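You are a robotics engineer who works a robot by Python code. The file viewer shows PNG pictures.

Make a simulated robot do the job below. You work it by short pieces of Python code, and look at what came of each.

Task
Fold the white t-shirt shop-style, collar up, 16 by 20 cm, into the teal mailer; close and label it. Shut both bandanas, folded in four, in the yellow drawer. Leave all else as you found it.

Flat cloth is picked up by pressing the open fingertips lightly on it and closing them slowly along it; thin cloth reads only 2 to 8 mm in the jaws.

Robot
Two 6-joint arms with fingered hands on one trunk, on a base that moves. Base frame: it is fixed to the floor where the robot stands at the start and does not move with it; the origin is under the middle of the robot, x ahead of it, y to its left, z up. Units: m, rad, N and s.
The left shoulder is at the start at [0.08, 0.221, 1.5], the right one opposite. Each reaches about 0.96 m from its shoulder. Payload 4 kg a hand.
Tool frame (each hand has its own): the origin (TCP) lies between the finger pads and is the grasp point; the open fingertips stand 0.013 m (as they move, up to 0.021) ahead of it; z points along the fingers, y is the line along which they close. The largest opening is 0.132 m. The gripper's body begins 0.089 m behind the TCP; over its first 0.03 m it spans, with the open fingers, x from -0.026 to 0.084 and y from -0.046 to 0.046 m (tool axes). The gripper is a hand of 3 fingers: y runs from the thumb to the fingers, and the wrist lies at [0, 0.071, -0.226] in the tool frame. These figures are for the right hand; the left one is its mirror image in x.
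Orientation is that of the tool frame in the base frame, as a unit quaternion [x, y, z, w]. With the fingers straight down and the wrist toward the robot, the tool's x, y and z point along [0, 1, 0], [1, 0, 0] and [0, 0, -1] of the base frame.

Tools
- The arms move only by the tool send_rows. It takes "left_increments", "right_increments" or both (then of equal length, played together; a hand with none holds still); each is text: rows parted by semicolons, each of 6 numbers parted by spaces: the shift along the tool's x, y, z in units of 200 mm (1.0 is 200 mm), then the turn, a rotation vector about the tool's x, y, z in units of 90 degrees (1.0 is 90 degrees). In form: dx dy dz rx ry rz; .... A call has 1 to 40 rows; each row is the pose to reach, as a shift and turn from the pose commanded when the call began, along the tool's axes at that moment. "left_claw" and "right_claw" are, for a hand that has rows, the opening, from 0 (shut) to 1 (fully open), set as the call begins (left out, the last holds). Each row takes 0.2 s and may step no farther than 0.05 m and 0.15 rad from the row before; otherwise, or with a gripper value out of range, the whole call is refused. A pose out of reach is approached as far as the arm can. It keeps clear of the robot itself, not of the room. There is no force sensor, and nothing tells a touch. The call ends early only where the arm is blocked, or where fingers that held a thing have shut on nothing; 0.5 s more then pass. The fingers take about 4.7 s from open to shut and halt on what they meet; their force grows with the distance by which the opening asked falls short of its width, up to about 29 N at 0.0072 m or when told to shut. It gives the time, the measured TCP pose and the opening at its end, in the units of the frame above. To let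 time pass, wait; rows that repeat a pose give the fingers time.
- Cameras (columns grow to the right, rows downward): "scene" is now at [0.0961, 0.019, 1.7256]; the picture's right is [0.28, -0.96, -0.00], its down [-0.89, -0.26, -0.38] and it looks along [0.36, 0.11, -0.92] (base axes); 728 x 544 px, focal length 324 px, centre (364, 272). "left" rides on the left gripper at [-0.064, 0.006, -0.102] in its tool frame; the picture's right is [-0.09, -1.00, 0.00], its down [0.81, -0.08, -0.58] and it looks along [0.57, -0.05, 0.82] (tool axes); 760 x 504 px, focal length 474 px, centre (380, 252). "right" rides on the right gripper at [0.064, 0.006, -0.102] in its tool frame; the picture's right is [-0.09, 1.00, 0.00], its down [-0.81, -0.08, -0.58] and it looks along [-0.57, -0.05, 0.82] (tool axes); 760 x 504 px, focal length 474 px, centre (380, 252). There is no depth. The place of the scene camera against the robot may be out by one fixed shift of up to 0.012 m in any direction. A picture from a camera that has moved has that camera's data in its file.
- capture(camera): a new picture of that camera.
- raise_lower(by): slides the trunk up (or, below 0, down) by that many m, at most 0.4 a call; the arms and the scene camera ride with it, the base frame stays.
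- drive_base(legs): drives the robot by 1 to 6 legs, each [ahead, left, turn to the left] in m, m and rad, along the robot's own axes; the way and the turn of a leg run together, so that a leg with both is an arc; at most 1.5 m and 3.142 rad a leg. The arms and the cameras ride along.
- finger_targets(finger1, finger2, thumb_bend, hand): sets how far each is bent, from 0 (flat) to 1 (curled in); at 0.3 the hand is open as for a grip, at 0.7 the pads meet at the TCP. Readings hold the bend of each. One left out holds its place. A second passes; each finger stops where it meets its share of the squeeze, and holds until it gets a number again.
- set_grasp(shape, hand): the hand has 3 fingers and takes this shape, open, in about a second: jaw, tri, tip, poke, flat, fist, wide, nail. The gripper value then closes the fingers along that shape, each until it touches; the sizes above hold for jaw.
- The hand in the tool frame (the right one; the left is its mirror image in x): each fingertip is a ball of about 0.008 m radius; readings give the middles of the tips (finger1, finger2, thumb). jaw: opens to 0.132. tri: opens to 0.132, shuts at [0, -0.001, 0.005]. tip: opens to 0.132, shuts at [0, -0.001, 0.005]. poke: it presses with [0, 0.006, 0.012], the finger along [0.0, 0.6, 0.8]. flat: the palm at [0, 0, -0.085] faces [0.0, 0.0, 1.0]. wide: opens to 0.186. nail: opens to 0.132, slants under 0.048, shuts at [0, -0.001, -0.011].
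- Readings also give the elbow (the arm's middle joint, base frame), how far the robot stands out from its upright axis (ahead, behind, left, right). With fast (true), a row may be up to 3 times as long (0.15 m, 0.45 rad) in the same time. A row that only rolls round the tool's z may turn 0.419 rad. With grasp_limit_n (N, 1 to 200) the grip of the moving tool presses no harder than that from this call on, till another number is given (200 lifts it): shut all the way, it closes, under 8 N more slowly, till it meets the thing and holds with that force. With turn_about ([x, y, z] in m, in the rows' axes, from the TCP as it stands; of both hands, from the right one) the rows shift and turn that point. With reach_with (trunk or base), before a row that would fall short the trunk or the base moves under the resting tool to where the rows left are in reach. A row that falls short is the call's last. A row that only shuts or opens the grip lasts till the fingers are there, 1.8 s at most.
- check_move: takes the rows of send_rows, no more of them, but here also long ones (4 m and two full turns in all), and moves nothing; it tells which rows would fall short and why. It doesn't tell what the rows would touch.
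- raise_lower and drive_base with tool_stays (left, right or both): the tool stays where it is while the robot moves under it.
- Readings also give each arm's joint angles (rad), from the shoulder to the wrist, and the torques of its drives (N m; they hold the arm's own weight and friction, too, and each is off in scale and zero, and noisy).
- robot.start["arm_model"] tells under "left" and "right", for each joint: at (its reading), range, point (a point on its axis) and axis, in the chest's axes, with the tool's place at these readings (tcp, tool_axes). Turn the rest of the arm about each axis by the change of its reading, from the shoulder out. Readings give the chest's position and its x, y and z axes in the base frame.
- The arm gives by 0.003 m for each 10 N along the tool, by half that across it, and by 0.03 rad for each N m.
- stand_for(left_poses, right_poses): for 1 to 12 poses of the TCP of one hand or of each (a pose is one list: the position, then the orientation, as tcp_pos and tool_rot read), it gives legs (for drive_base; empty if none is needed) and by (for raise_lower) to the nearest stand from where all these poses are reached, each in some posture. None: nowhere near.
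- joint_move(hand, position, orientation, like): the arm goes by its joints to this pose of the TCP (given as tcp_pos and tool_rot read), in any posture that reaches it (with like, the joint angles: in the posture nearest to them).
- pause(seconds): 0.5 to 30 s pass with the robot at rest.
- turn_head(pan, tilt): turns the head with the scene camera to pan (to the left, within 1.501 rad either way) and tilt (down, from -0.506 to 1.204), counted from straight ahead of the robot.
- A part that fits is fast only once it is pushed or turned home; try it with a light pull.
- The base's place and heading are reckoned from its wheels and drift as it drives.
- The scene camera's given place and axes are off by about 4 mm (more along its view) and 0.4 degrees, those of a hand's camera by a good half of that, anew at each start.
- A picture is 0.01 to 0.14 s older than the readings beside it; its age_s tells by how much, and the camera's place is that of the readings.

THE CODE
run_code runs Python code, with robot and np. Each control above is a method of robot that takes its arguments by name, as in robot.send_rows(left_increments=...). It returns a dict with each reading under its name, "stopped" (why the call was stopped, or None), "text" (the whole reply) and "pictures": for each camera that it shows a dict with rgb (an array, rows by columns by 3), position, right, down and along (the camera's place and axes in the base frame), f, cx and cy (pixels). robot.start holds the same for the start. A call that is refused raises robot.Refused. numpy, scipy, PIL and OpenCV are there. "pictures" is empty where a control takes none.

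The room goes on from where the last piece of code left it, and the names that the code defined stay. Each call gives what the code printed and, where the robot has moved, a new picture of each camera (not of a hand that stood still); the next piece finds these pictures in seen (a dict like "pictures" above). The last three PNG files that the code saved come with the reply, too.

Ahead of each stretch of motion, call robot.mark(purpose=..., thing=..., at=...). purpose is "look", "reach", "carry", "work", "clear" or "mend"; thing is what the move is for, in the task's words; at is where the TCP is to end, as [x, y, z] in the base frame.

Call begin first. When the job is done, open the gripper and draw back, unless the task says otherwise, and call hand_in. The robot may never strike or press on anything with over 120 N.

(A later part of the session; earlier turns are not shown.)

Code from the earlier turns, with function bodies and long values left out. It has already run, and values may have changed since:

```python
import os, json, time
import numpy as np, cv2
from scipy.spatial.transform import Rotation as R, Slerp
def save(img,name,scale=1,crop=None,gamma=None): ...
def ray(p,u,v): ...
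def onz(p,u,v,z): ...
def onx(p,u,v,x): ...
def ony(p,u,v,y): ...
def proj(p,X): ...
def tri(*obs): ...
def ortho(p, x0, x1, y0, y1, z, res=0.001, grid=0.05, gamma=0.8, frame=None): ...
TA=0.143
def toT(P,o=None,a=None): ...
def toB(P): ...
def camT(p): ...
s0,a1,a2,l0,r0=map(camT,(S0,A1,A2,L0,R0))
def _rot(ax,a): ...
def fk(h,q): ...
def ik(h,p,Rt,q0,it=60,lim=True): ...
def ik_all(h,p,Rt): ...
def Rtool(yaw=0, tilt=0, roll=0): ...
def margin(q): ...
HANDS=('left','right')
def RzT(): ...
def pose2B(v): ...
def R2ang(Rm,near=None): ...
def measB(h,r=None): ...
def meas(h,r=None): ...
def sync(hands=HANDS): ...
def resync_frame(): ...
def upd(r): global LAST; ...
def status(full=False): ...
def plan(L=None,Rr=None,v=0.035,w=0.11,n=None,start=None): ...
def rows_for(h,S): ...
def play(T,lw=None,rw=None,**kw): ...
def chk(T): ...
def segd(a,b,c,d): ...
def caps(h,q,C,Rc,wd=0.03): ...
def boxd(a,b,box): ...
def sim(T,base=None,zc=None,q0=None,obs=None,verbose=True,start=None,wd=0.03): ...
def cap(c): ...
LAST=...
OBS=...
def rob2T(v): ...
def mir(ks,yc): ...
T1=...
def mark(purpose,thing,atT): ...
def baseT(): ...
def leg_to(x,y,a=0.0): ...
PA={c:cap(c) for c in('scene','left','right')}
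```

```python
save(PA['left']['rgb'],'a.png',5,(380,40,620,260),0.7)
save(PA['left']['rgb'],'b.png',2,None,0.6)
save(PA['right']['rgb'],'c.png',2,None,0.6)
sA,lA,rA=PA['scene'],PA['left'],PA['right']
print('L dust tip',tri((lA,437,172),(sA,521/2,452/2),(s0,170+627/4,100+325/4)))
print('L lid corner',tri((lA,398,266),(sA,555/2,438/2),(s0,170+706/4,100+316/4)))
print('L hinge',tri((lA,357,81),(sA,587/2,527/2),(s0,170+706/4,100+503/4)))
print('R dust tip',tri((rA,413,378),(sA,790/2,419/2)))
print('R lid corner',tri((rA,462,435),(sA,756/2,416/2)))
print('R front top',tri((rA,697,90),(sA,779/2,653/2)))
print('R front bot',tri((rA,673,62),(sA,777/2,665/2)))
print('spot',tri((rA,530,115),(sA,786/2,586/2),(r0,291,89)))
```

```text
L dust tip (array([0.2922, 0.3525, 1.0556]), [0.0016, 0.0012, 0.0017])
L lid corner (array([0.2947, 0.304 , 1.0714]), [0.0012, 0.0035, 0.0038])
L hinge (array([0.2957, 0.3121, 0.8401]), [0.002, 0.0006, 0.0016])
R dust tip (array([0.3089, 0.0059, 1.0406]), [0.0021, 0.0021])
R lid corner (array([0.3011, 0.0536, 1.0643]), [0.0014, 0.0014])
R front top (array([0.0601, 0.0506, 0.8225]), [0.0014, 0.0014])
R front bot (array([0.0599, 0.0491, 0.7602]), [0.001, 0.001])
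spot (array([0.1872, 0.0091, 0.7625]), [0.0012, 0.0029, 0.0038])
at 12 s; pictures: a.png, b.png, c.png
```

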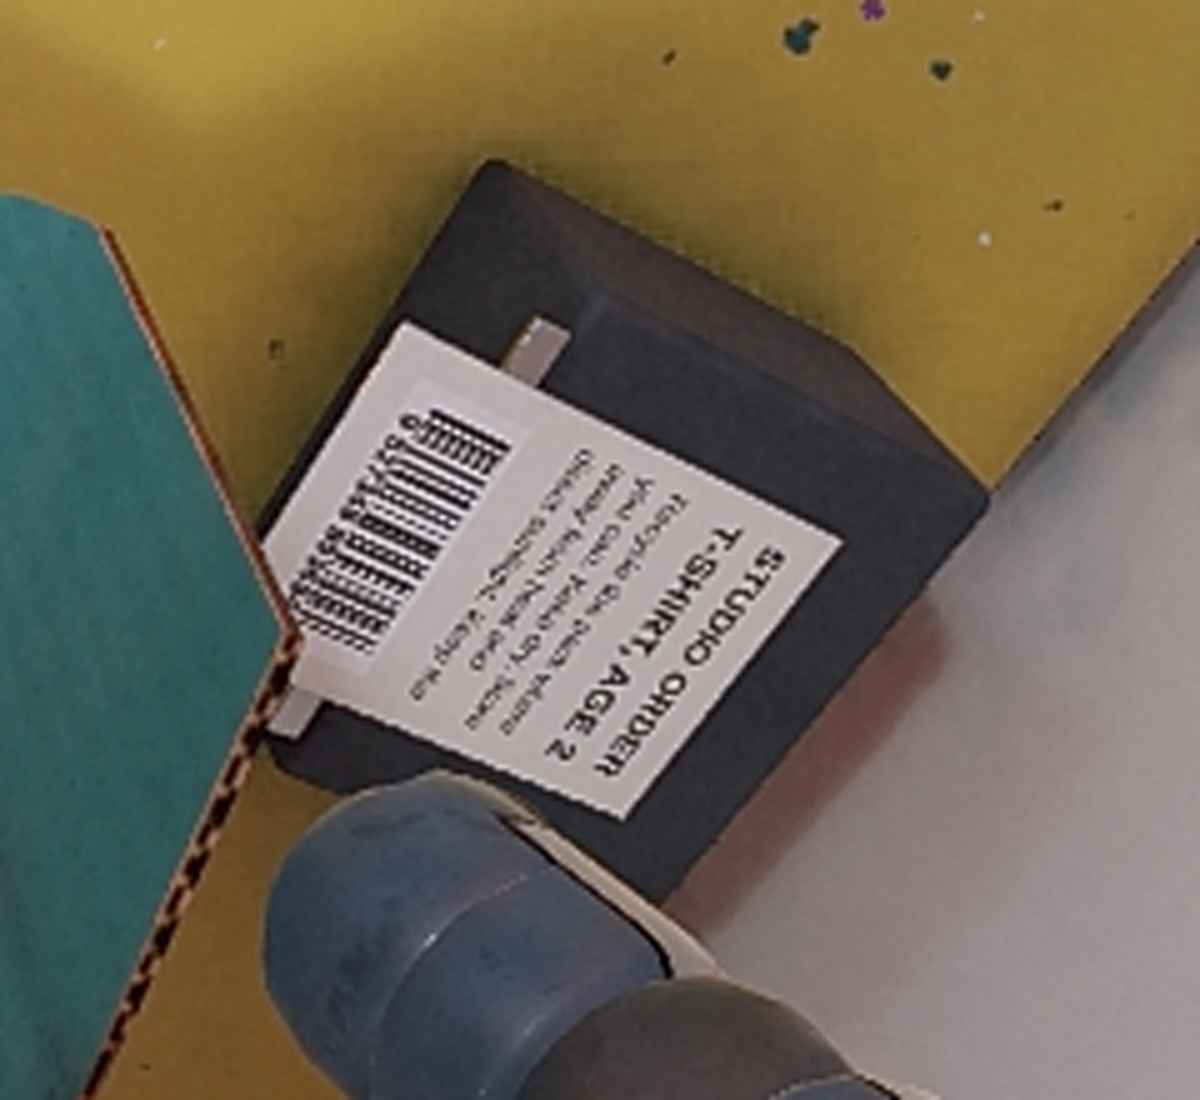

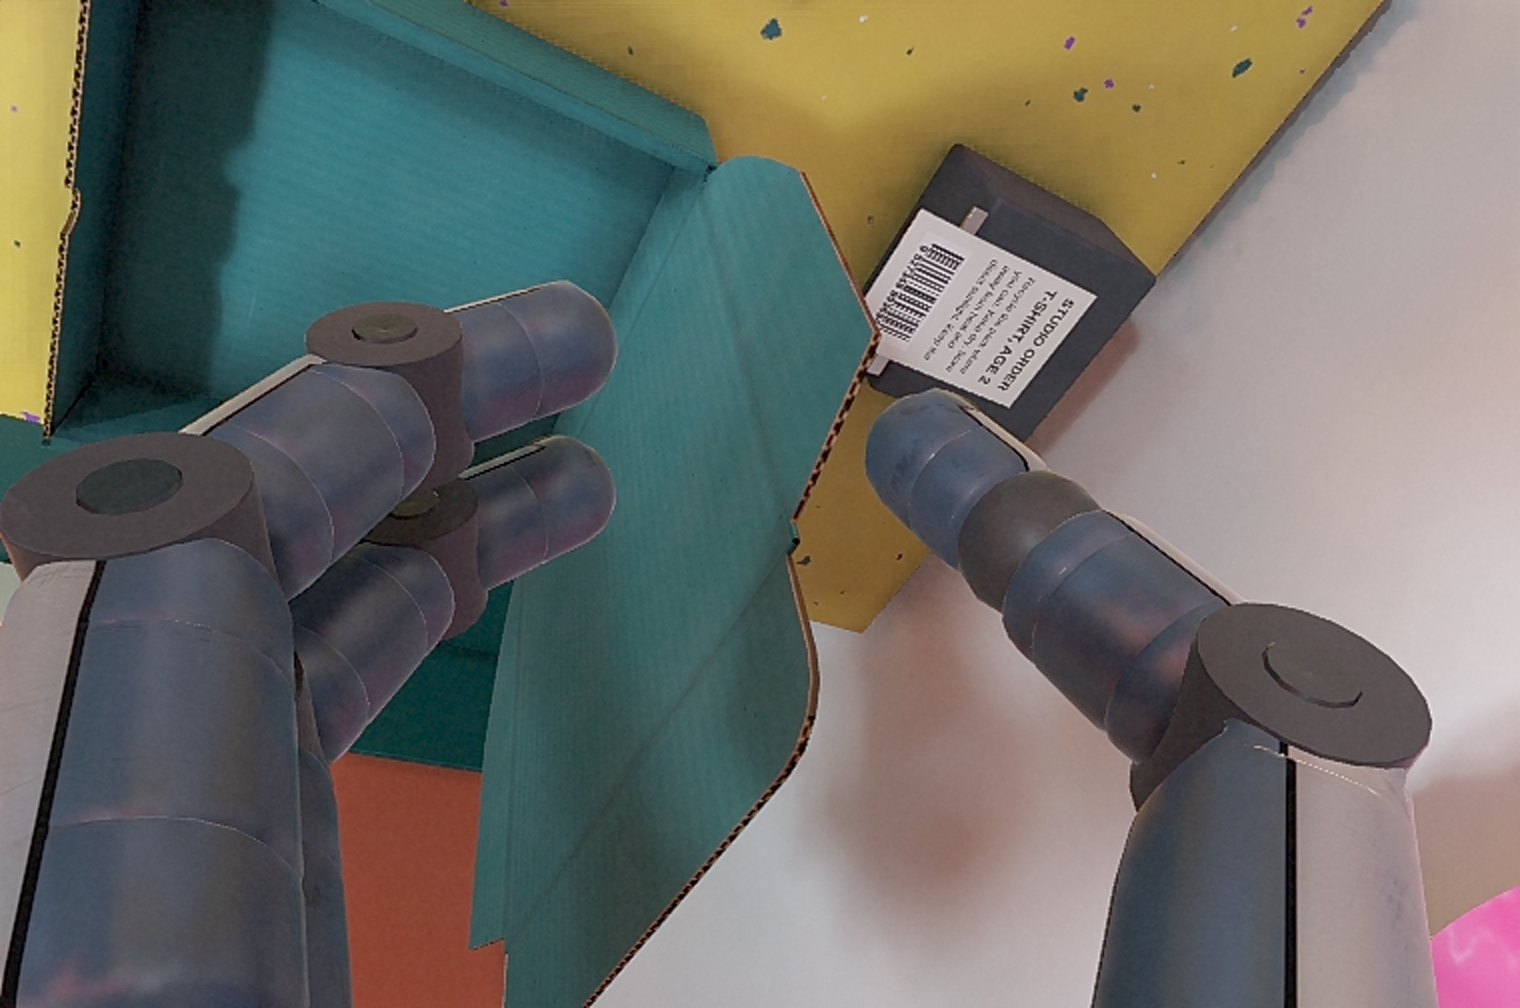

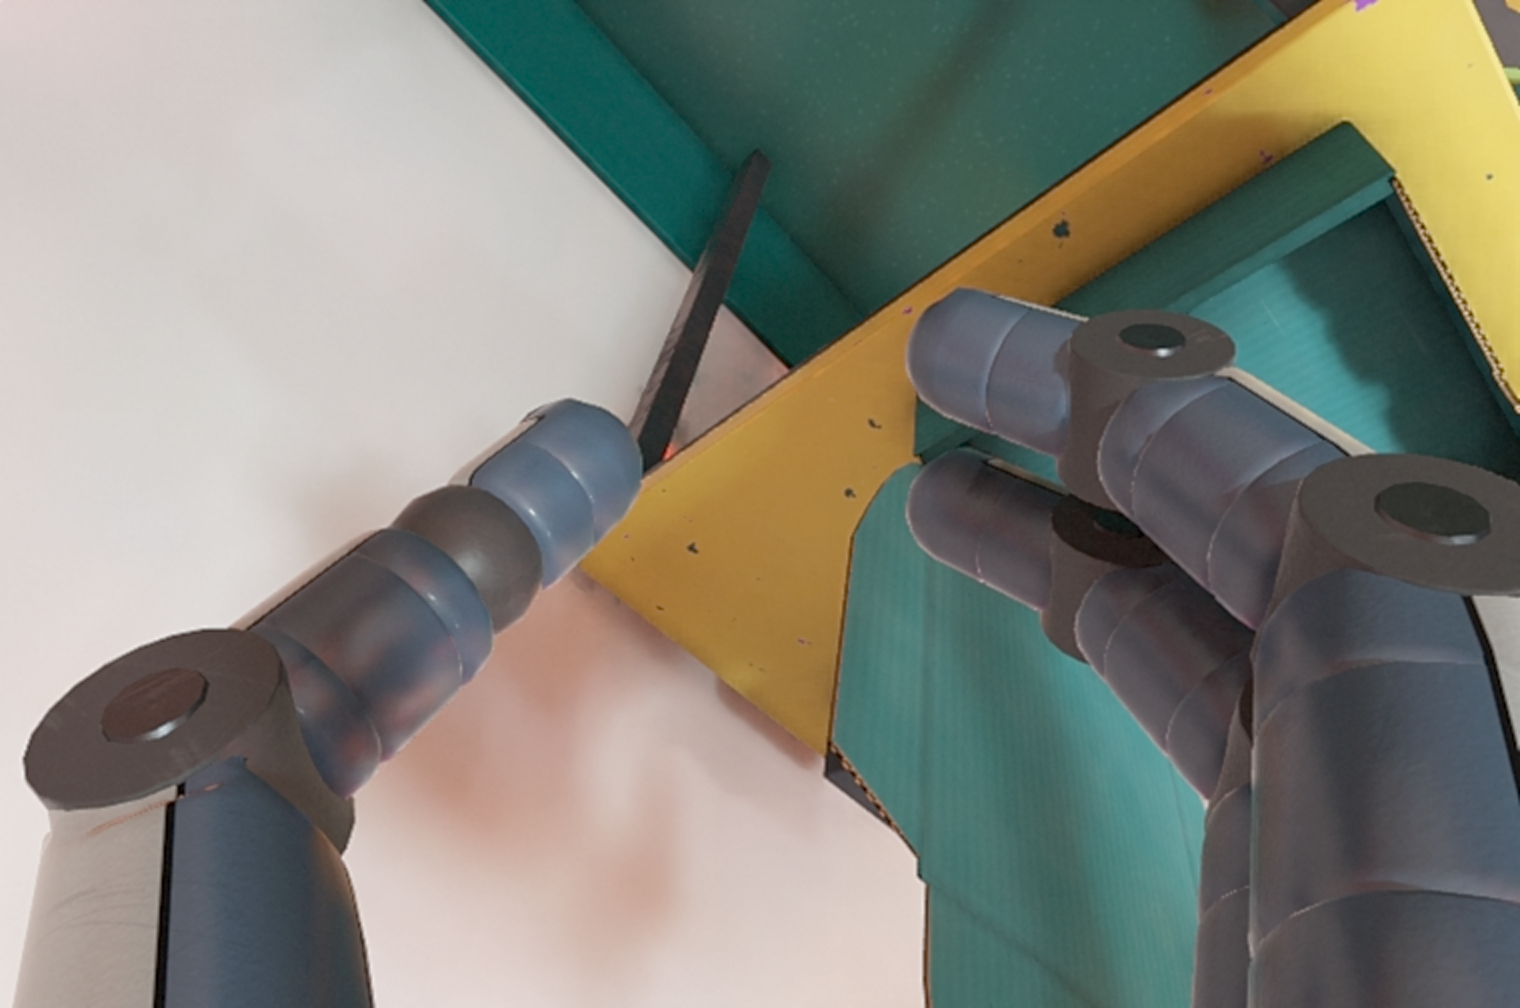

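```python
mark("reach","white t-shirt",[0.16,0.895,0.93])
upd(robot.drive_base(legs=[leg_to(-0.36,0.625)])); sync(); status()
upd(robot.raise_lower(by=-0.22)); sync(); status(True)
PB={c:cap(c) for c in('scene','left','right')}
save(PB['scene']['rgb'],'a.png',2,None,0.8)
```

```text
left T [0.1559 0.8954 1.1524] [-150.2   10.3    0.1] err mm [0. 0. 0.] w 0.0336 bend [0.6, 0.6, 0.6]
right T [0.1571 0.3558 1.1498] [150.   10.2   0.1] err mm [0. 0. 0.] w 0.0343 bend [0.59, 0.59, 0.6]
t 14.5 base T [-0.3604  0.6315] -0.002 chest z 1.4995
left T [0.1557 0.8977 0.9326] [-150.1   10.2   -0. ] err mm [0. 0. 0.] w 0.0336 bend [0.6, 0.6, 0.6]
   q [0.045, 0.11, 0.0, 2.318, -0.297, -1.607, -2.768] tau [0.1, 11.0, -1.36, 5.83, -0.41, 0.35, -0.23] tips [[-0.0124, 0.0245, 0.005], [0.0118, 0.0253, 0.0052], [-0.0003, -0.0264, 0.0037]]
right T [0.1571 0.3584 0.9312] [149.9  10.3  -0.1] err mm [0. 0. 0.] w 0.0343 bend [0.59, 0.59, 0.6]
   q [0.035, 0.117, 0.0, 2.306, -0.3, -1.604, -2.763] tau [-0.53, 9.73, 2.52, 5.66, 0.19, 1.01, -0.11] tips [[0.0122, 0.0248, 0.0042], [-0.0116, 0.0249, 0.0052], [0.0001, -0.0268, 0.004]]
t 17.6 base T [-0.3604  0.632 ] -0.002 chest z 1.2791
at 18 s; pictures: scene, right, left, a.png
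```

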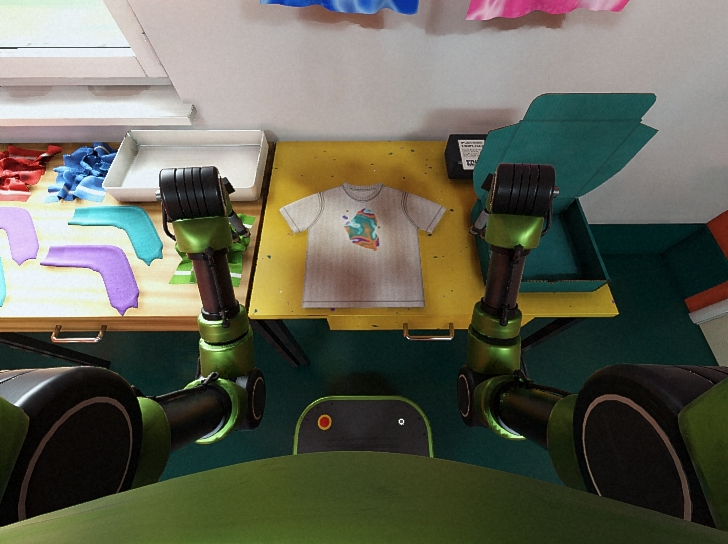

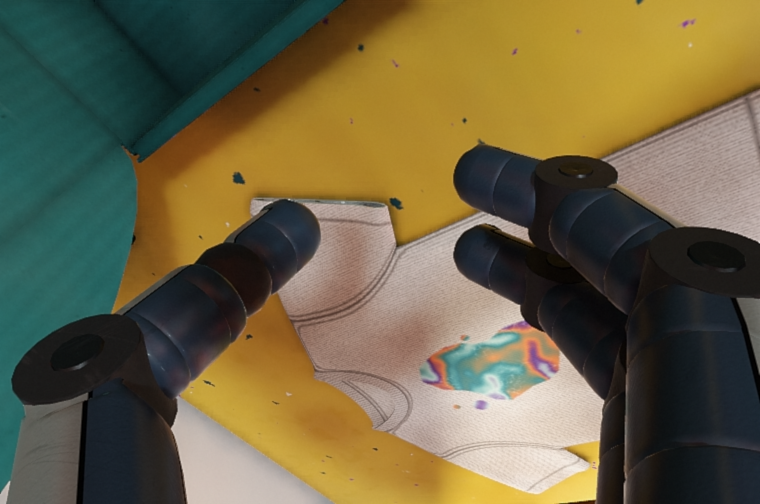

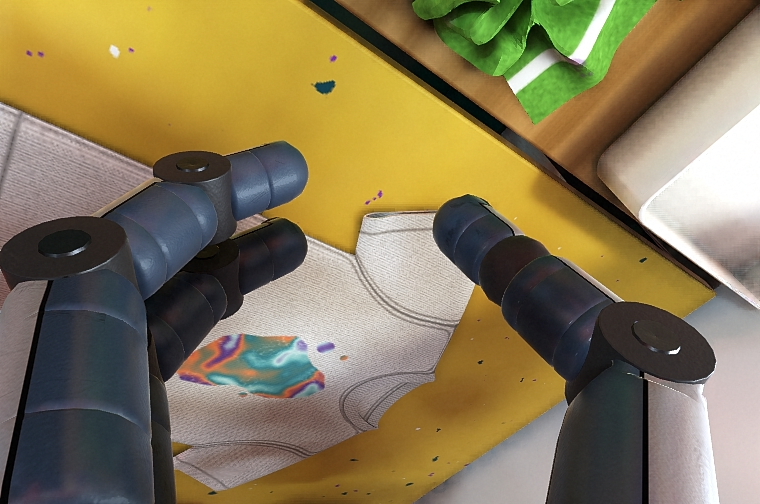

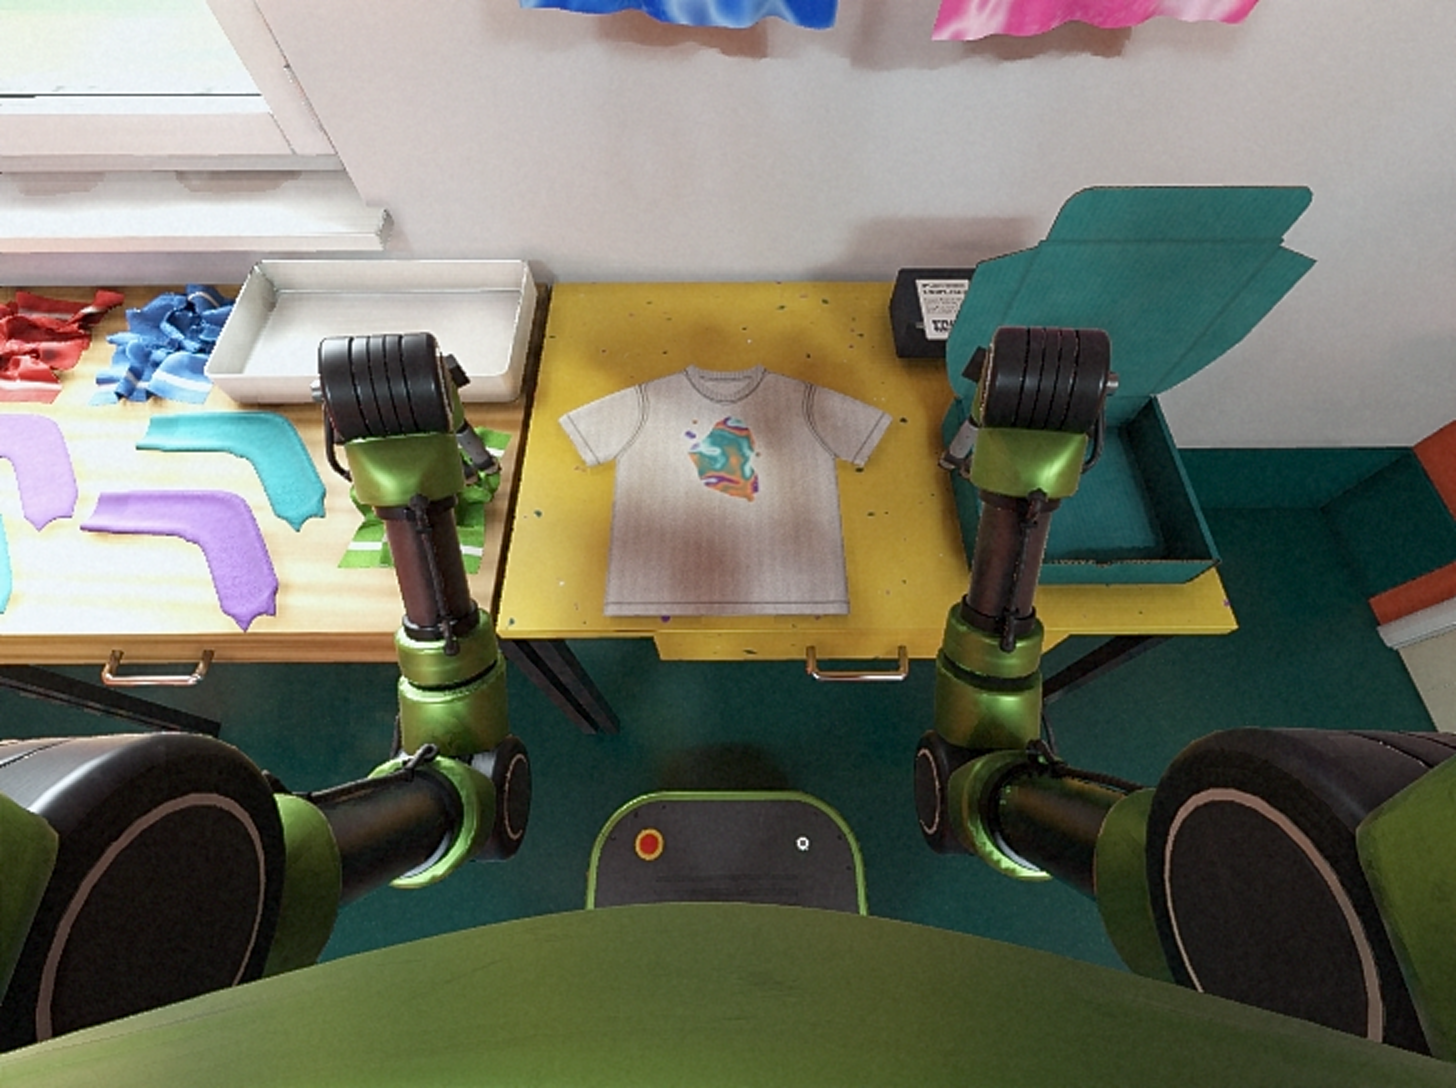

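```python
sB,lB,rB=PB['scene'],PB['left'],PB['right']
print('dot orange',tri((lB,344,358),(rB,457,407)))
print('dot purple',tri((lB,325,347),(rB,481,405)))
print('dot2',tri((lB,243,394),(rB,465,338)))
print('Lpit',tri((lB,355,255),(rB,566,447),(sB,613/2,458/2)))
print('Rpit',tri((lB,190,447),(rB,397,247),(sB,837/2,459/2)))
ims=[ortho(p,-0.05,0.62,0.3,0.95,0.755,0.001) for p in (lB,rB,sB)]
save(np.hstack(ims[:2]),'a.png'); save(ims[2],'b.png',1.5)
```

```text
dot orange (array([0.3133, 0.6662, 0.7661]), [0.0026, 0.0026])
dot purple (array([0.2901, 0.672 , 0.7659]), [0.0029, 0.0029])
dot2 (array([0.2566, 0.5802, 0.7651]), [0.0022, 0.0022])
Lpit (array([0.2506, 0.7795, 0.7668]), [0.0038, 0.0033, 0.0052])
Rpit (array([0.2504, 0.4735, 0.7638]), [0.0035, 0.0036, 0.0026])
at 18 s; pictures: a.png, b.png
```

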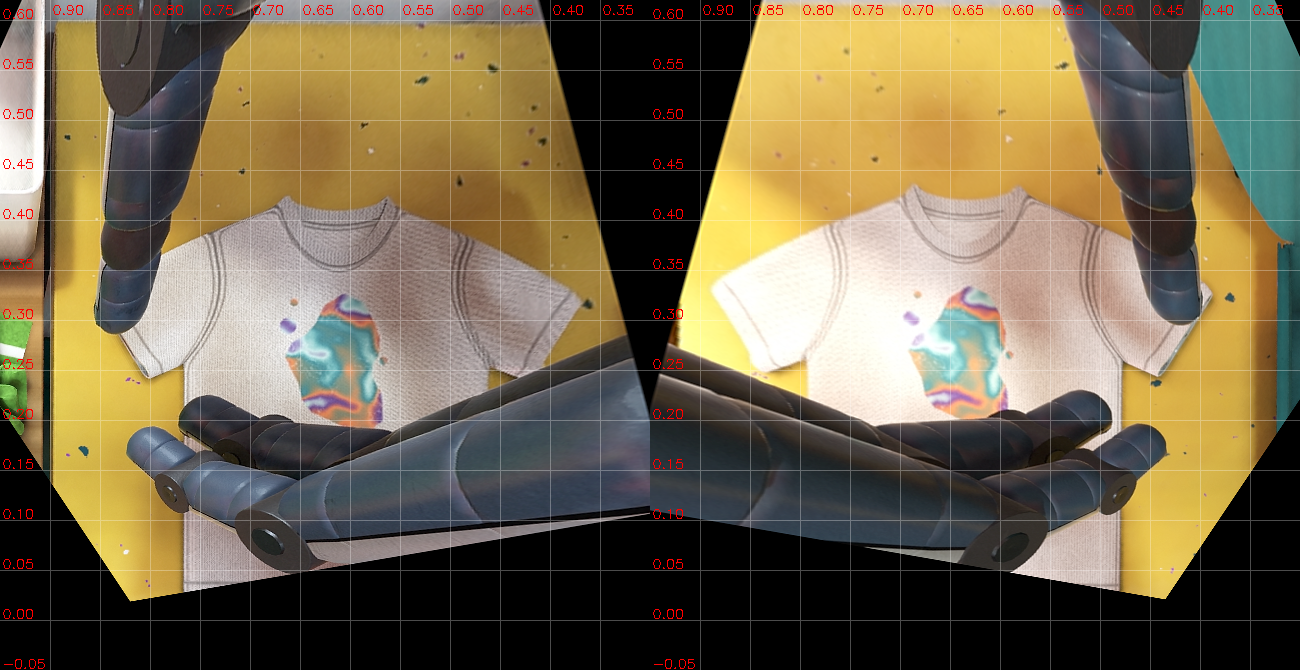

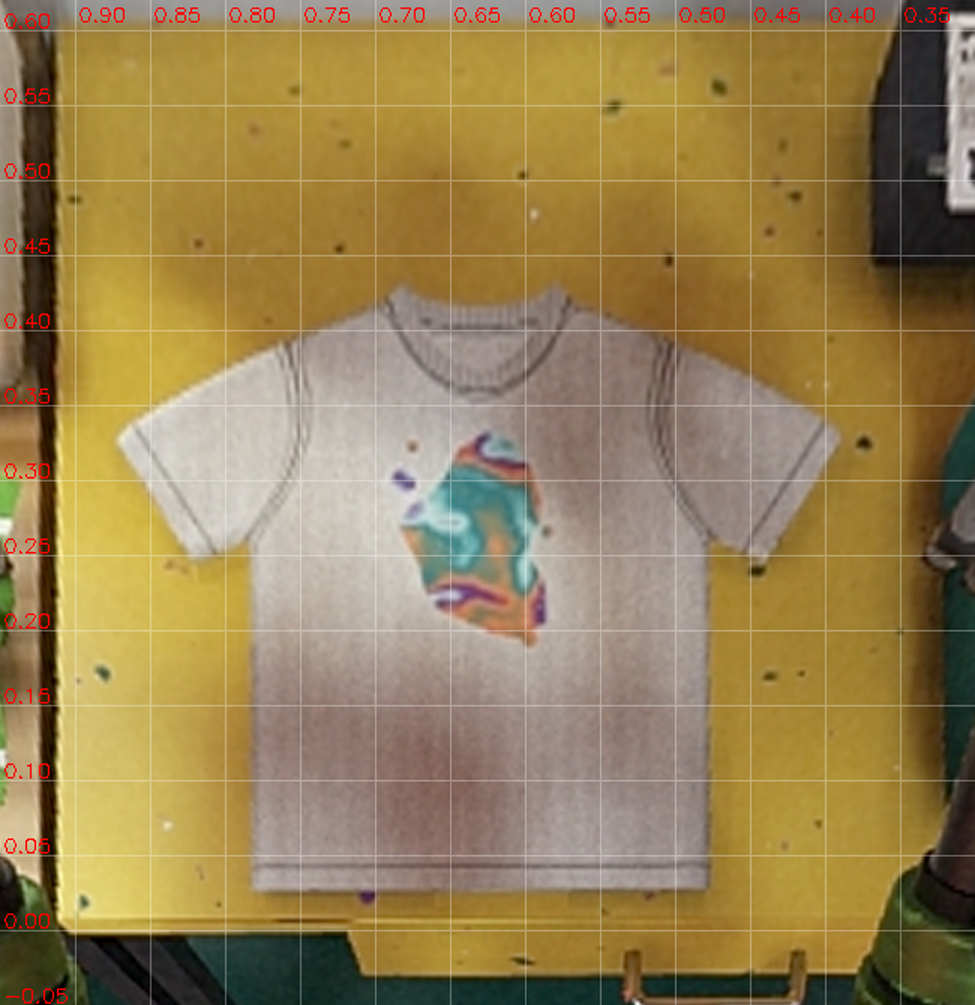

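```python
ZT=0.76
OBS['table']=((0,0,0.6),(0.6,0.91,0.76)); OBS['lid']=((0.29,0.0,0.82),(0.315,0.355,1.125)); OBS['box']=((0.058,0.045,0.75),(0.305,0.317,0.83)); OBS['disp']=((0.43,0.25,0.75),(0.58,0.37,0.84))
YC=0.627
T=plan(*mir([[0.25,0.16,0.89,-155,5,0],[0.377,0.124,0.835,-158,0,0]],YC))
q,res,m=sim(T)
assert all(res[h]['err']<1e-3 for h in HANDS) and m['lid'][0]>0.015
mark("reach","white t-shirt",[0.377,YC+0.124,0.835])
play(T); status(True)
PC={c:cap(c) for c in('scene','left','right')}
```

```text
rows 10
  left {'err': 0.0, 'marg': 0.26, 'dq': 0.176, 'j4': 1.162, 'at': (0, 7)} q [-0.21  0.67  0.    1.16 -0.39 -1.25 -2.53]
  right {'err': 0.0, 'marg': 0.251, 'dq': 0.176, 'j4': 1.166, 'at': (0, 7)} q [-0.2   0.67  0.    1.17 -0.38 -1.25 -2.55]
  clear {'arms': (0.078, 9, 'wrist', 'wrist'), 'lid': (0.058, 6, 'right', 'cam')}
left T [0.3771 0.7508 0.8356] [-158.1    0.1    0.1] err mm [ 0.1 -0.2  0.6] w 0.0336 bend [0.6, 0.6, 0.6]
   q [-0.206, 0.66, 0.0, 1.189, -0.389, -1.258, -2.543] tau [-0.22, 21.33, -0.69, 6.55, -0.54, 0.21, -0.21] tips [[-0.0124, 0.0245, 0.005], [0.0118, 0.0253, 0.0052], [-0.0003, -0.0264, 0.0037]]
right T [0.3769 0.5031 0.8346] [157.8   0.2  -0. ] err mm [-0.1  0.1 -0.4] w 0.0343 bend [0.59, 0.59, 0.6]
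   q [-0.211, 0.663, 0.0, 1.178, -0.391, -1.253, -2.538] tau [-0.85, 20.26, 2.48, 7.1, 0.01, 0.82, -0.11] tips [[0.0122, 0.0248, 0.0042], [-0.0116, 0.0249, 0.0052], [0.0001, -0.0268, 0.004]]
t 20.2 base T [-0.3604  0.632 ] -0.002 chest z 1.2792
at 20 s; pictures: scene, right, left
```

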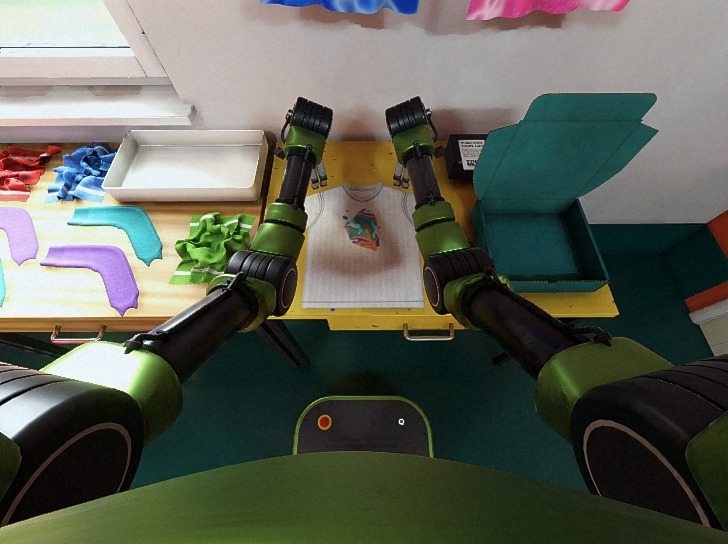

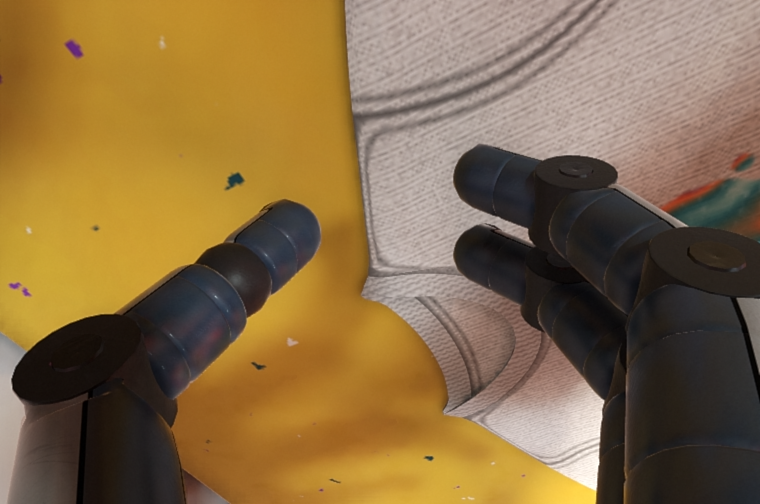

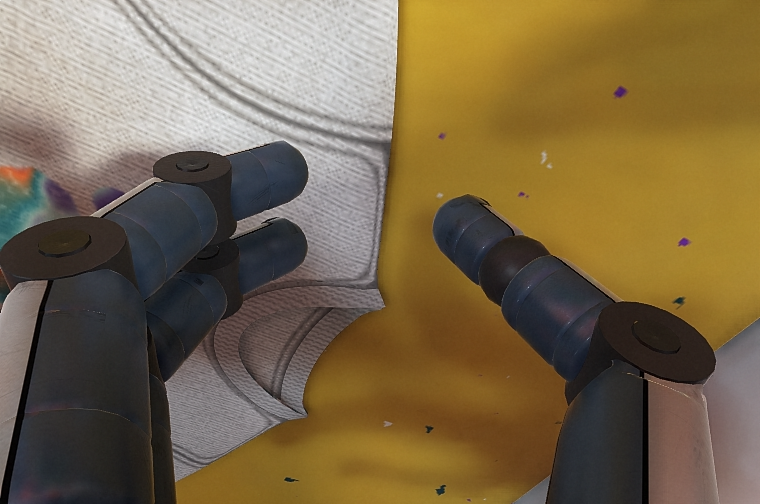

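```python
from scipy import ndimage as ndi
from scipy.optimize import least_squares
def spots(p):
    im=p['rgb'].astype(np.float32)
    k=15 if p['f']<400 else 41
    med=cv2.medianBlur(p['rgb'],k).astype(np.float32)
    yel=(med[...,0]>70)&(med[...,1]>0.55*med[...,0])&(med[...,1]<1.0*med[...,0])&(med[...,2]<0.55*med[...,1])
    d=np.linalg.norm(cv2.GaussianBlur(im,(0,0),0.7)-med,axis=2)/(np.linalg.norm(med,axis=2)+10)
    m=(d>0.13)
    lab,n=ndi.label(m); out=[]
    for i,sl in enumerate(ndi.find_objects(lab)):
        mm=lab[sl]==i+1; a=mm.sum()
        if a<(2 if p['f']<400 else 5) or a>600: continue
        y0,y1,x0,x1=sl[0].start,sl[0].stop,sl[1].start,sl[1].stop
        if x0<4 or y0<4 or x1>im.shape[1]-4 or y1>im.shape[0]-4: continue
        ring=np.ones((y1-y0+8,x1-x0+8),bool); ring[2:-2,2:-2]=False
        if not yel[y0-4:y1+4,x0-4:x1+4].all() or m[y0-4:y1+4,x0-4:x1+4][ring].any(): continue
        w=d[sl]*mm; yy,xx=np.mgrid[sl]
        u,v=(w*xx).sum()/w.sum()+0.5,(w*yy).sum()/w.sum()+0.5
        X=onz(p,u,v,ZT)
        if -0.0<X[0]<0.6 and 0<X[1]<0.905 and ray(p,u,v)[1][2]<0:
            dist=np.linalg.norm(X-p['position']); out.append((u,v,X[0],X[1],np.sqrt(a)*dist/p['f']))
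    return np.array(out).reshape(-1,5)
views=[('scene',0,s0),('left',0,l0),('right',0,r0),('scene',0,a1),('scene',0,sA),('left',0,lA),('right',0,rA),('scene',1,sB),('left',1,lB),('right',1,rB),('left',1,PC['left']),('right',1,PC['right'])]
SP=[spots(p) for _,_,p in views]
print([len(s) for s in SP])
img=np.full((1240,1840,3),255,np.uint8)
cols={'scene':(0,0,0),'left':(255,0,0),'right':(0,0,255)}
for (c,st_,p),s in zip(views,SP):
    for u,v,x,y,sz in s: cv2.circle(img,(int((0.92-y)*2000),int((0.61-x)*2000)),max(2,int(sz*1000)),cols[c],1 if st_==0 else 2)
save(img,'a.png',0.8)
```

```text
[3, 15, 3, 3, 10, 16, 6, 13, 21, 18, 9, 14]
at 20 s; pictures: a.png
```

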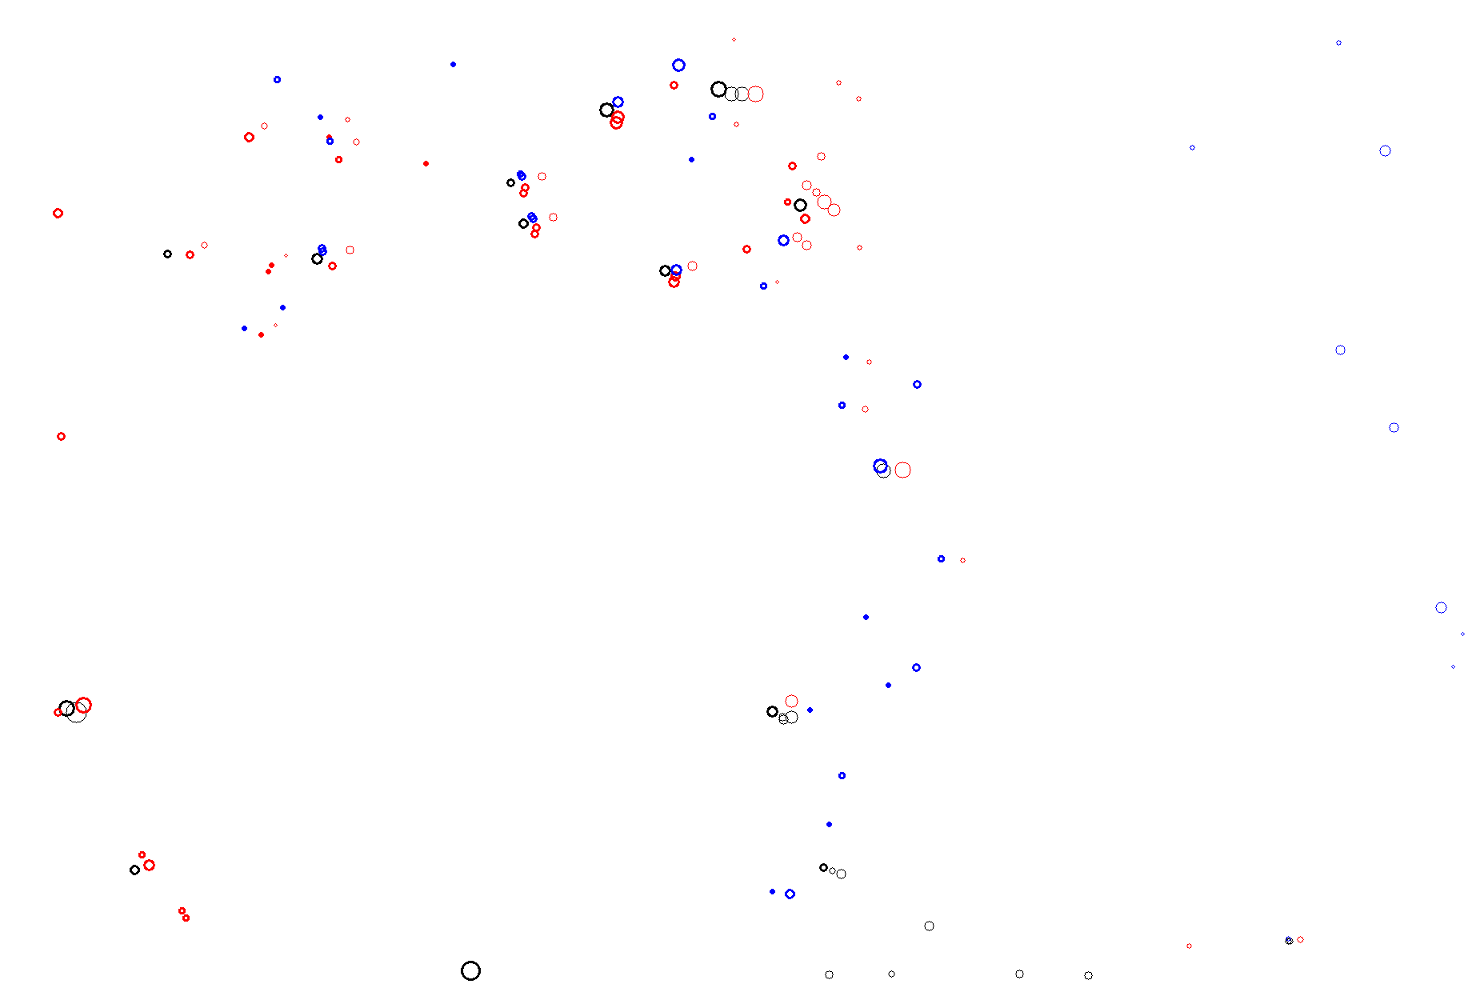

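```python
lib2=r'''
CAL={c:np.zeros(6) for c in('scene','left','right')}; CAL['shift']=np.zeros(3)
def corr(c,p,cal=None,off=None):
    cal=cal or CAL
    M=np.array([p['right'],p['down'],p['along']]).T
    U,_,Vt=np.linalg.svd(M); M=U@Vt
    pos=np.array(p['position'])+M@cal[c][:3]; M=M@R.from_rotvec(cal[c][3:]).as_matrix()
    if c=='scene': pos=pos+cal['shift']
    if off is not None:
        Rz=R.from_euler('z',off[2]).as_matrix(); pos=Rz@pos+np.array([off[0],off[1],0]); M=Rz@M
    q=dict(p); q.update(position=pos,right=M[:,0],down=M[:,1],along=M[:,2]); return q
def cluster(XY,tol):
    pts=[(i,j,x) for i,a in enumerate(XY) for j,x in enumerate(a)]
    from scipy.cluster.hierarchy import fcluster,linkage
    D=np.array([[np.linalg.norm(a[2]-b[2])+(1 if a[0]==b[0] else 0) for b in pts] for a in pts])
    lab=fcluster(linkage(D[np.triu_indices(len(pts),1)],'complete'),tol,'distance')
    G={}
    for l,p in zip(lab,pts): G.setdefault(l,[]).append(p)
    return list(G.values())
def BA(views,SP,nst,ref,x0=None,tols=(0.014,0.008,0.005,0.004),off0=None,zfix=None):
    def un(x):
        cal={'scene':x[0:6],'left':x[6:12],'right':x[12:18],'shift':x[18:21]}
        return cal,x[21],x[22:22+3*nst].reshape(nst,3),x[22+3*nst:22+3*nst+6*len(views)].reshape(-1,6)
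    x=np.zeros(22+3*nst+6*len(views)); x[21]=ZT
    if x0 is not None: x[:22]=x0[:22]
    if off0 is not None: x[22:22+3*nst]=np.ravel(off0)
    def plane(x):
        cal,z,off,ev=un(x); XY=[];Dd=[]
        for (c,st_,p),s,e in zip(views,SP,ev):
            cc=dict(cal); cc[c]=cal[c]+e
            q=corr(c,p,cc,off[st_])
            d=q['along']+np.outer((s[:,0]-q['cx'])/q['f'],q['right'])+np.outer((s[:,1]-q['cy'])/q['f'],q['down'])
            t=(z-q['position'][2])/d[:,2]; XY.append((q['position']+d*t[:,None])[:,:2]); Dd.append(np.abs(t)/q['f']*np.linalg.norm(d,axis=1)/np.abs(d[:,2])**0.5)
        return XY,Dd
    for tol in tols:
        XY,Dd=plane(x); G=[g for g in cluster(XY,tol) if len(g)>1]
        def f(x):
            XY,_=plane(x); cal,z,off,ev=un(x); rs=[]
            for g in G:
                P=np.array([XY[i][j] for i,j,_ in g]); sg=np.array([np.hypot(0.5*Dd[i][j],0.0002) for i,j,_ in g]); w=1/sg**2
                rs.append(((P-(w@P)/w.sum())/sg[:,None]).ravel())
            n=sum(len(a) for a in rs)
            rs=np.concatenate(rs); rs=np.sign(rs)*np.sqrt(8*np.log1p(rs**2/8))
            pr=[cal['scene']/np.r_[.003,.003,.005,[.006]*3],cal['left']/np.r_[.002,.002,.003,[.004]*3],cal['right']/np.r_[.002,.002,.003,[.004]*3],cal['shift']/0.006,
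                (off/np.array([[1e-5]*3 if k==ref else [.03,.03,.03] for k in range(nst)])).ravel(),(ev/np.r_[[.0005]*3,[.001]*3]).ravel()]
            if zfix: pr.append([(z-zfix)/0.0005])
            return np.concatenate([rs]+pr)
        sol=least_squares(f,x,x_scale=0.003,max_nfev=15); x=sol.x
        nn=2*sum(len(g) for g in G); print(tol,len(G),nn//2,'rms',np.sqrt(np.mean(sol.fun[:nn]**2)).round(2),'z',x[21].round(4))
    cov=np.linalg.inv(sol.jac.T@sol.jac); cal,z,off,ev=un(x)
    print('z',z,'+-',np.sqrt(cov[21,21])); print(cal,off)
    XY,Dd=plane(x); M=[]
    for g in cluster(XY,tols[-1]):
        w=np.array([1/Dd[i][j]**2 for i,j,_ in g]); M.append(np.r_[w@np.array([a[2] for a in g])/w.sum(),len(g)])
    return x,cal,z,off,np.array(M)
'''
open('lib2.py','w').write(lib2); exec(lib2)
t0=time.time()
xBA,cal,z,off,MAP=BA(views,SP,2,1,off0=[[0,0.009,0],[0,0,0]]); print(time.time()-t0)
```

```text
0.014 28 88 rms 0.83 z 0.7593
0.008 28 91 rms 0.15 z 0.7598
0.005 28 91 rms 0.15 z 0.7598
0.004 28 91 rms 0.15 z 0.7598
z 0.7597774398126732 +- 0.0016888165318366428
{'scene': array([0.0009, 0.0003, 0.001 , 0.0034, 0.0041, 0.0072]), 'left': array([ 0.0021, -0.0008, -0.0047, -0.0019,  0.0031,  0.0008]), 'right': array([-0.0008, -0.0022,  0.0008,  0.0025, -0.0011, -0.004 ]), 'shift': array([-0.0005, -0.0021, -0.0024])} [[-0.0006  0.0075  0.0017]
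 [ 0.     -0.     -0.    ]]
3.2557497024536133
at 20 s; pictures: none, as the robot has not moved
```

```python
CAL.update(cal); OFF0=off[0].copy()
RAW={}
def cap(c):
    p=camT(robot.capture(camera=c)['pictures'][c]); RAW[c]=p; return corr(c,p)
def capall(): return {c:cap(c) for c in('scene','left','right')}
def tipsT(h,v=None,w=None):
    v=meas(h) if v is None else np.array(v,float); t=np.array(LAST[h+'_fingertips'])
    if w is not None:
        sg=1 if h=='right' else -1; t=np.array([[0.012*sg,w/2+0.008,0.005],[-0.012*sg,w/2+0.008,0.005],[0,-w/2-0.009,0.004]])
    return v[:3]+t@Rtool(*v[3:]).T
def odraw(p,x0,x1,y0,y1,z,res=0.0005,pts=(),grid=0.05,gamma=0.8):
    im=ortho(p,x0,x1,y0,y1,z,res,grid,gamma)
    for P in pts: cv2.circle(im,(int((y1-P[1])/res),int((x1-P[0])/res)),int(0.008/res),(255,0,0),1)
    return im
C=capall()
pts=list(tipsT('left'))+list(tipsT('right'))
save(np.hstack([odraw(C['left'],0.25,0.5,0.6,0.9,0.764,0.0005,pts,0.02),odraw(C['right'],0.25,0.5,0.37,0.67,0.764,0.0005,pts,0.02)]),'a.png')
save(odraw(corr('scene',sB),-0.02,0.5,0.35,0.92,0.763,0.0005,pts),'b.png')
for c in('left','right'):
    im=C[c]['rgb'].copy()
    for P in tipsT(c):
        u,v=proj(C[c],P); cv2.circle(im,(int(u),int(v)),int(0.008*474/((P-C[c]['position'])@C[c]['along'])),(255,0,0),1)
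    C[c+'i']=im
save(np.hstack([C['lefti'],C['righti']]),'c.png',1,None,0.7)
```

```text
at 20 s; pictures: a.png, b.png, c.png
```

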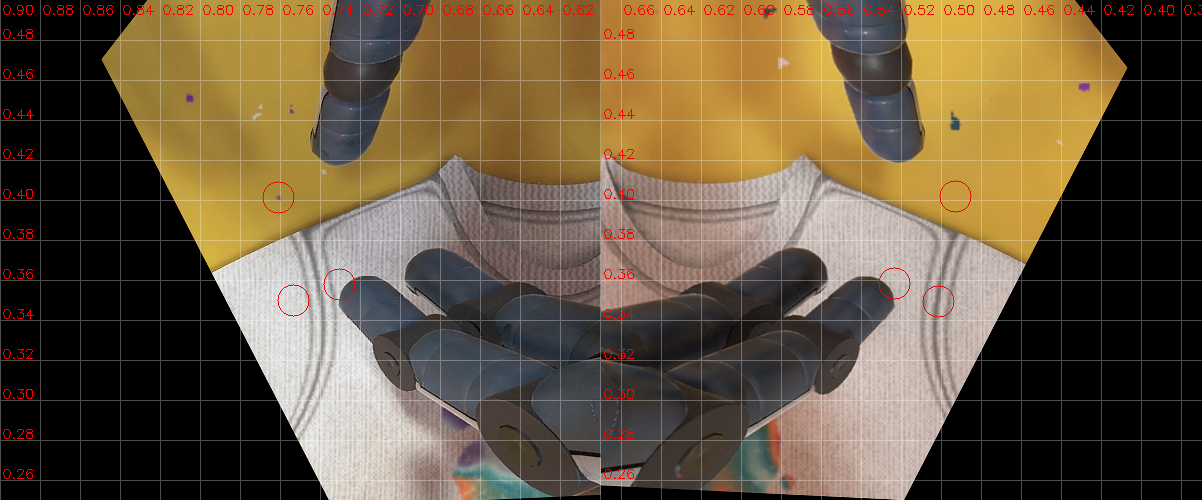

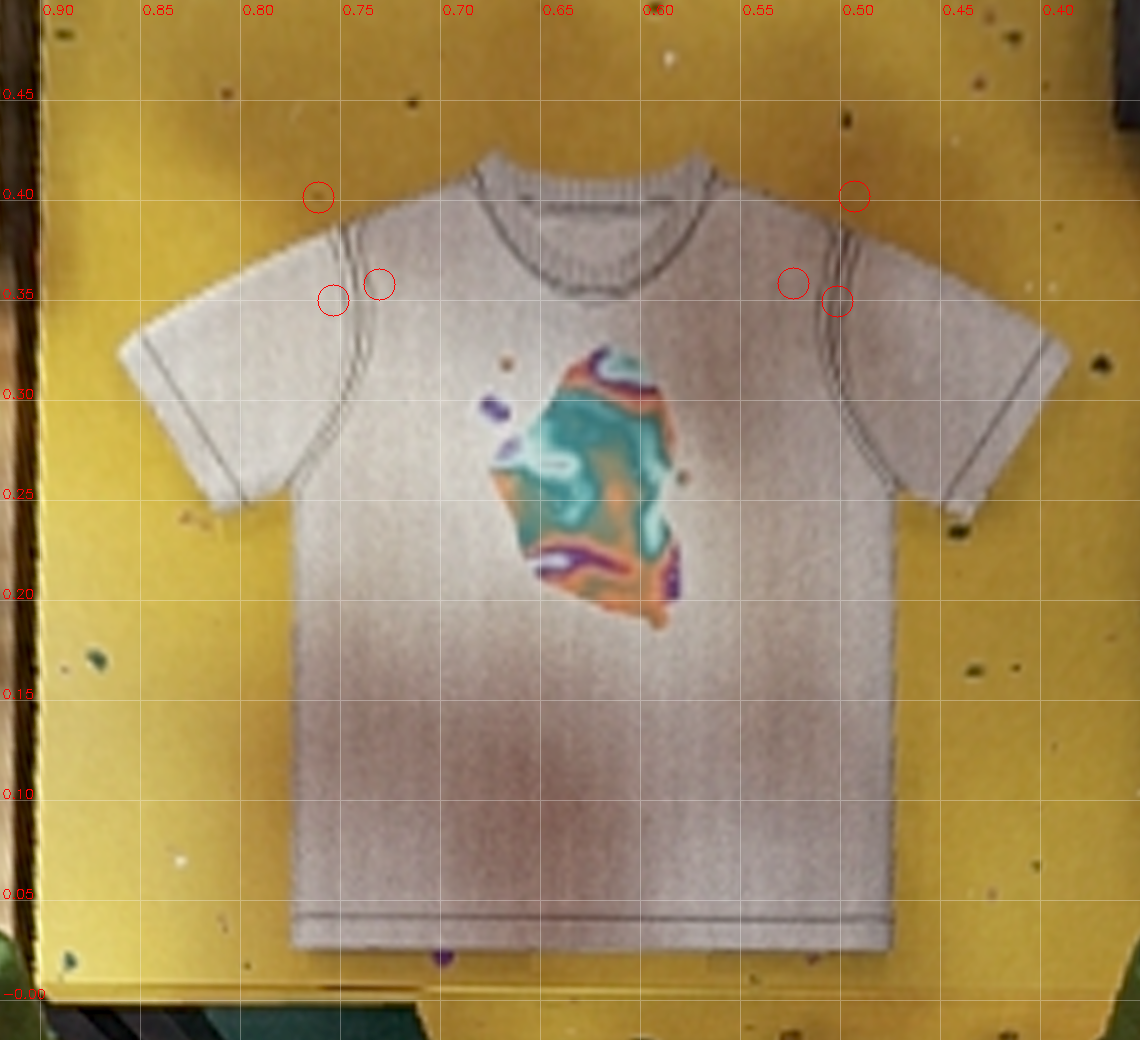

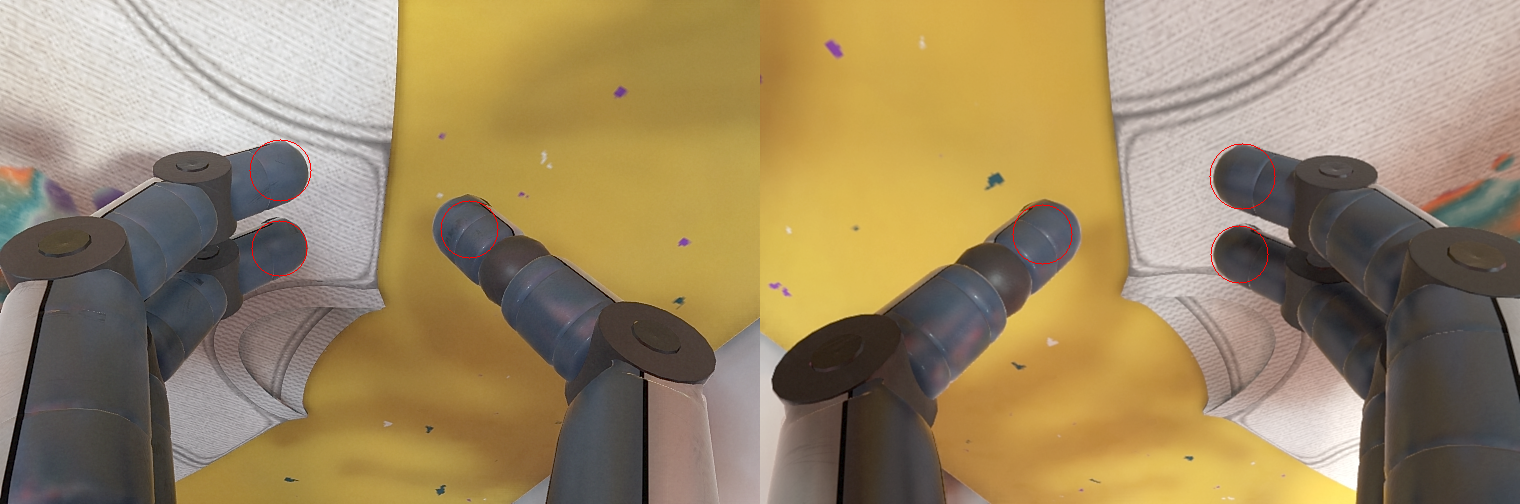

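```python
def force(h,r0,r1=None):
    r1=r1 or LAST
    q=r1[h+'_joint angles']; P,Rm,pts,axs=fk(h,q); idx=[0,1,3,4,5,6]
    J=np.cross(axs,P-pts)[idx]; dt=(np.array(r1[h+'_joint torques'])-np.array(r0[h+'_joint torques']))[idx]
    F=-np.linalg.lstsq(J,dt,rcond=None)[0]
    return R.from_euler('z',baseT()[2]).apply(F).round(1)
YC=0.6235
mark("reach","white t-shirt",[0.361,YC+0.114,0.775])
T=plan(*mir([[0.362,0.114,0.795,-158,0,0],[0.361,0.114,0.7745,-158,0,0]],YC),v=[0.02,0.006])
rr=LAST
play(T); status(True); print(force('left',rr),force('right',rr))
```

```text
left T [0.3611 0.7371 0.7757] [-158.1    0.2    0.1] err mm [ 0.1 -0.4  1.2] w 0.0336 bend [0.6, 0.6, 0.6]
   q [-0.234, 0.602, 0.0, 1.112, -0.424, -1.145, -2.459] tau [-0.63, 19.74, -1.57, 5.3, -0.3, 0.04, -0.22] tips [[-0.0124, 0.0245, 0.005], [0.0118, 0.0253, 0.0052], [-0.0003, -0.0264, 0.0037]]
right T [0.361  0.51   0.7755] [157.8   0.2  -0. ] err mm [-0.   0.5  1. ] w 0.0343 bend [0.6, 0.6, 0.6]
   q [-0.227, 0.6, 0.0, 1.114, -0.419, -1.141, -2.468] tau [-0.66, 18.56, 2.42, 5.4, 0.22, 0.69, -0.08] tips [[0.0122, 0.0248, 0.0042], [-0.0116, 0.0249, 0.0052], [0.0001, -0.0268, 0.004]]
t 22.1 base T [-0.3604  0.632 ] -0.002 chest z 1.2793
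[-0.1  0.6  2.8] [-1.4  0.   4.1]
at 22 s; pictures: scene, right, left
```

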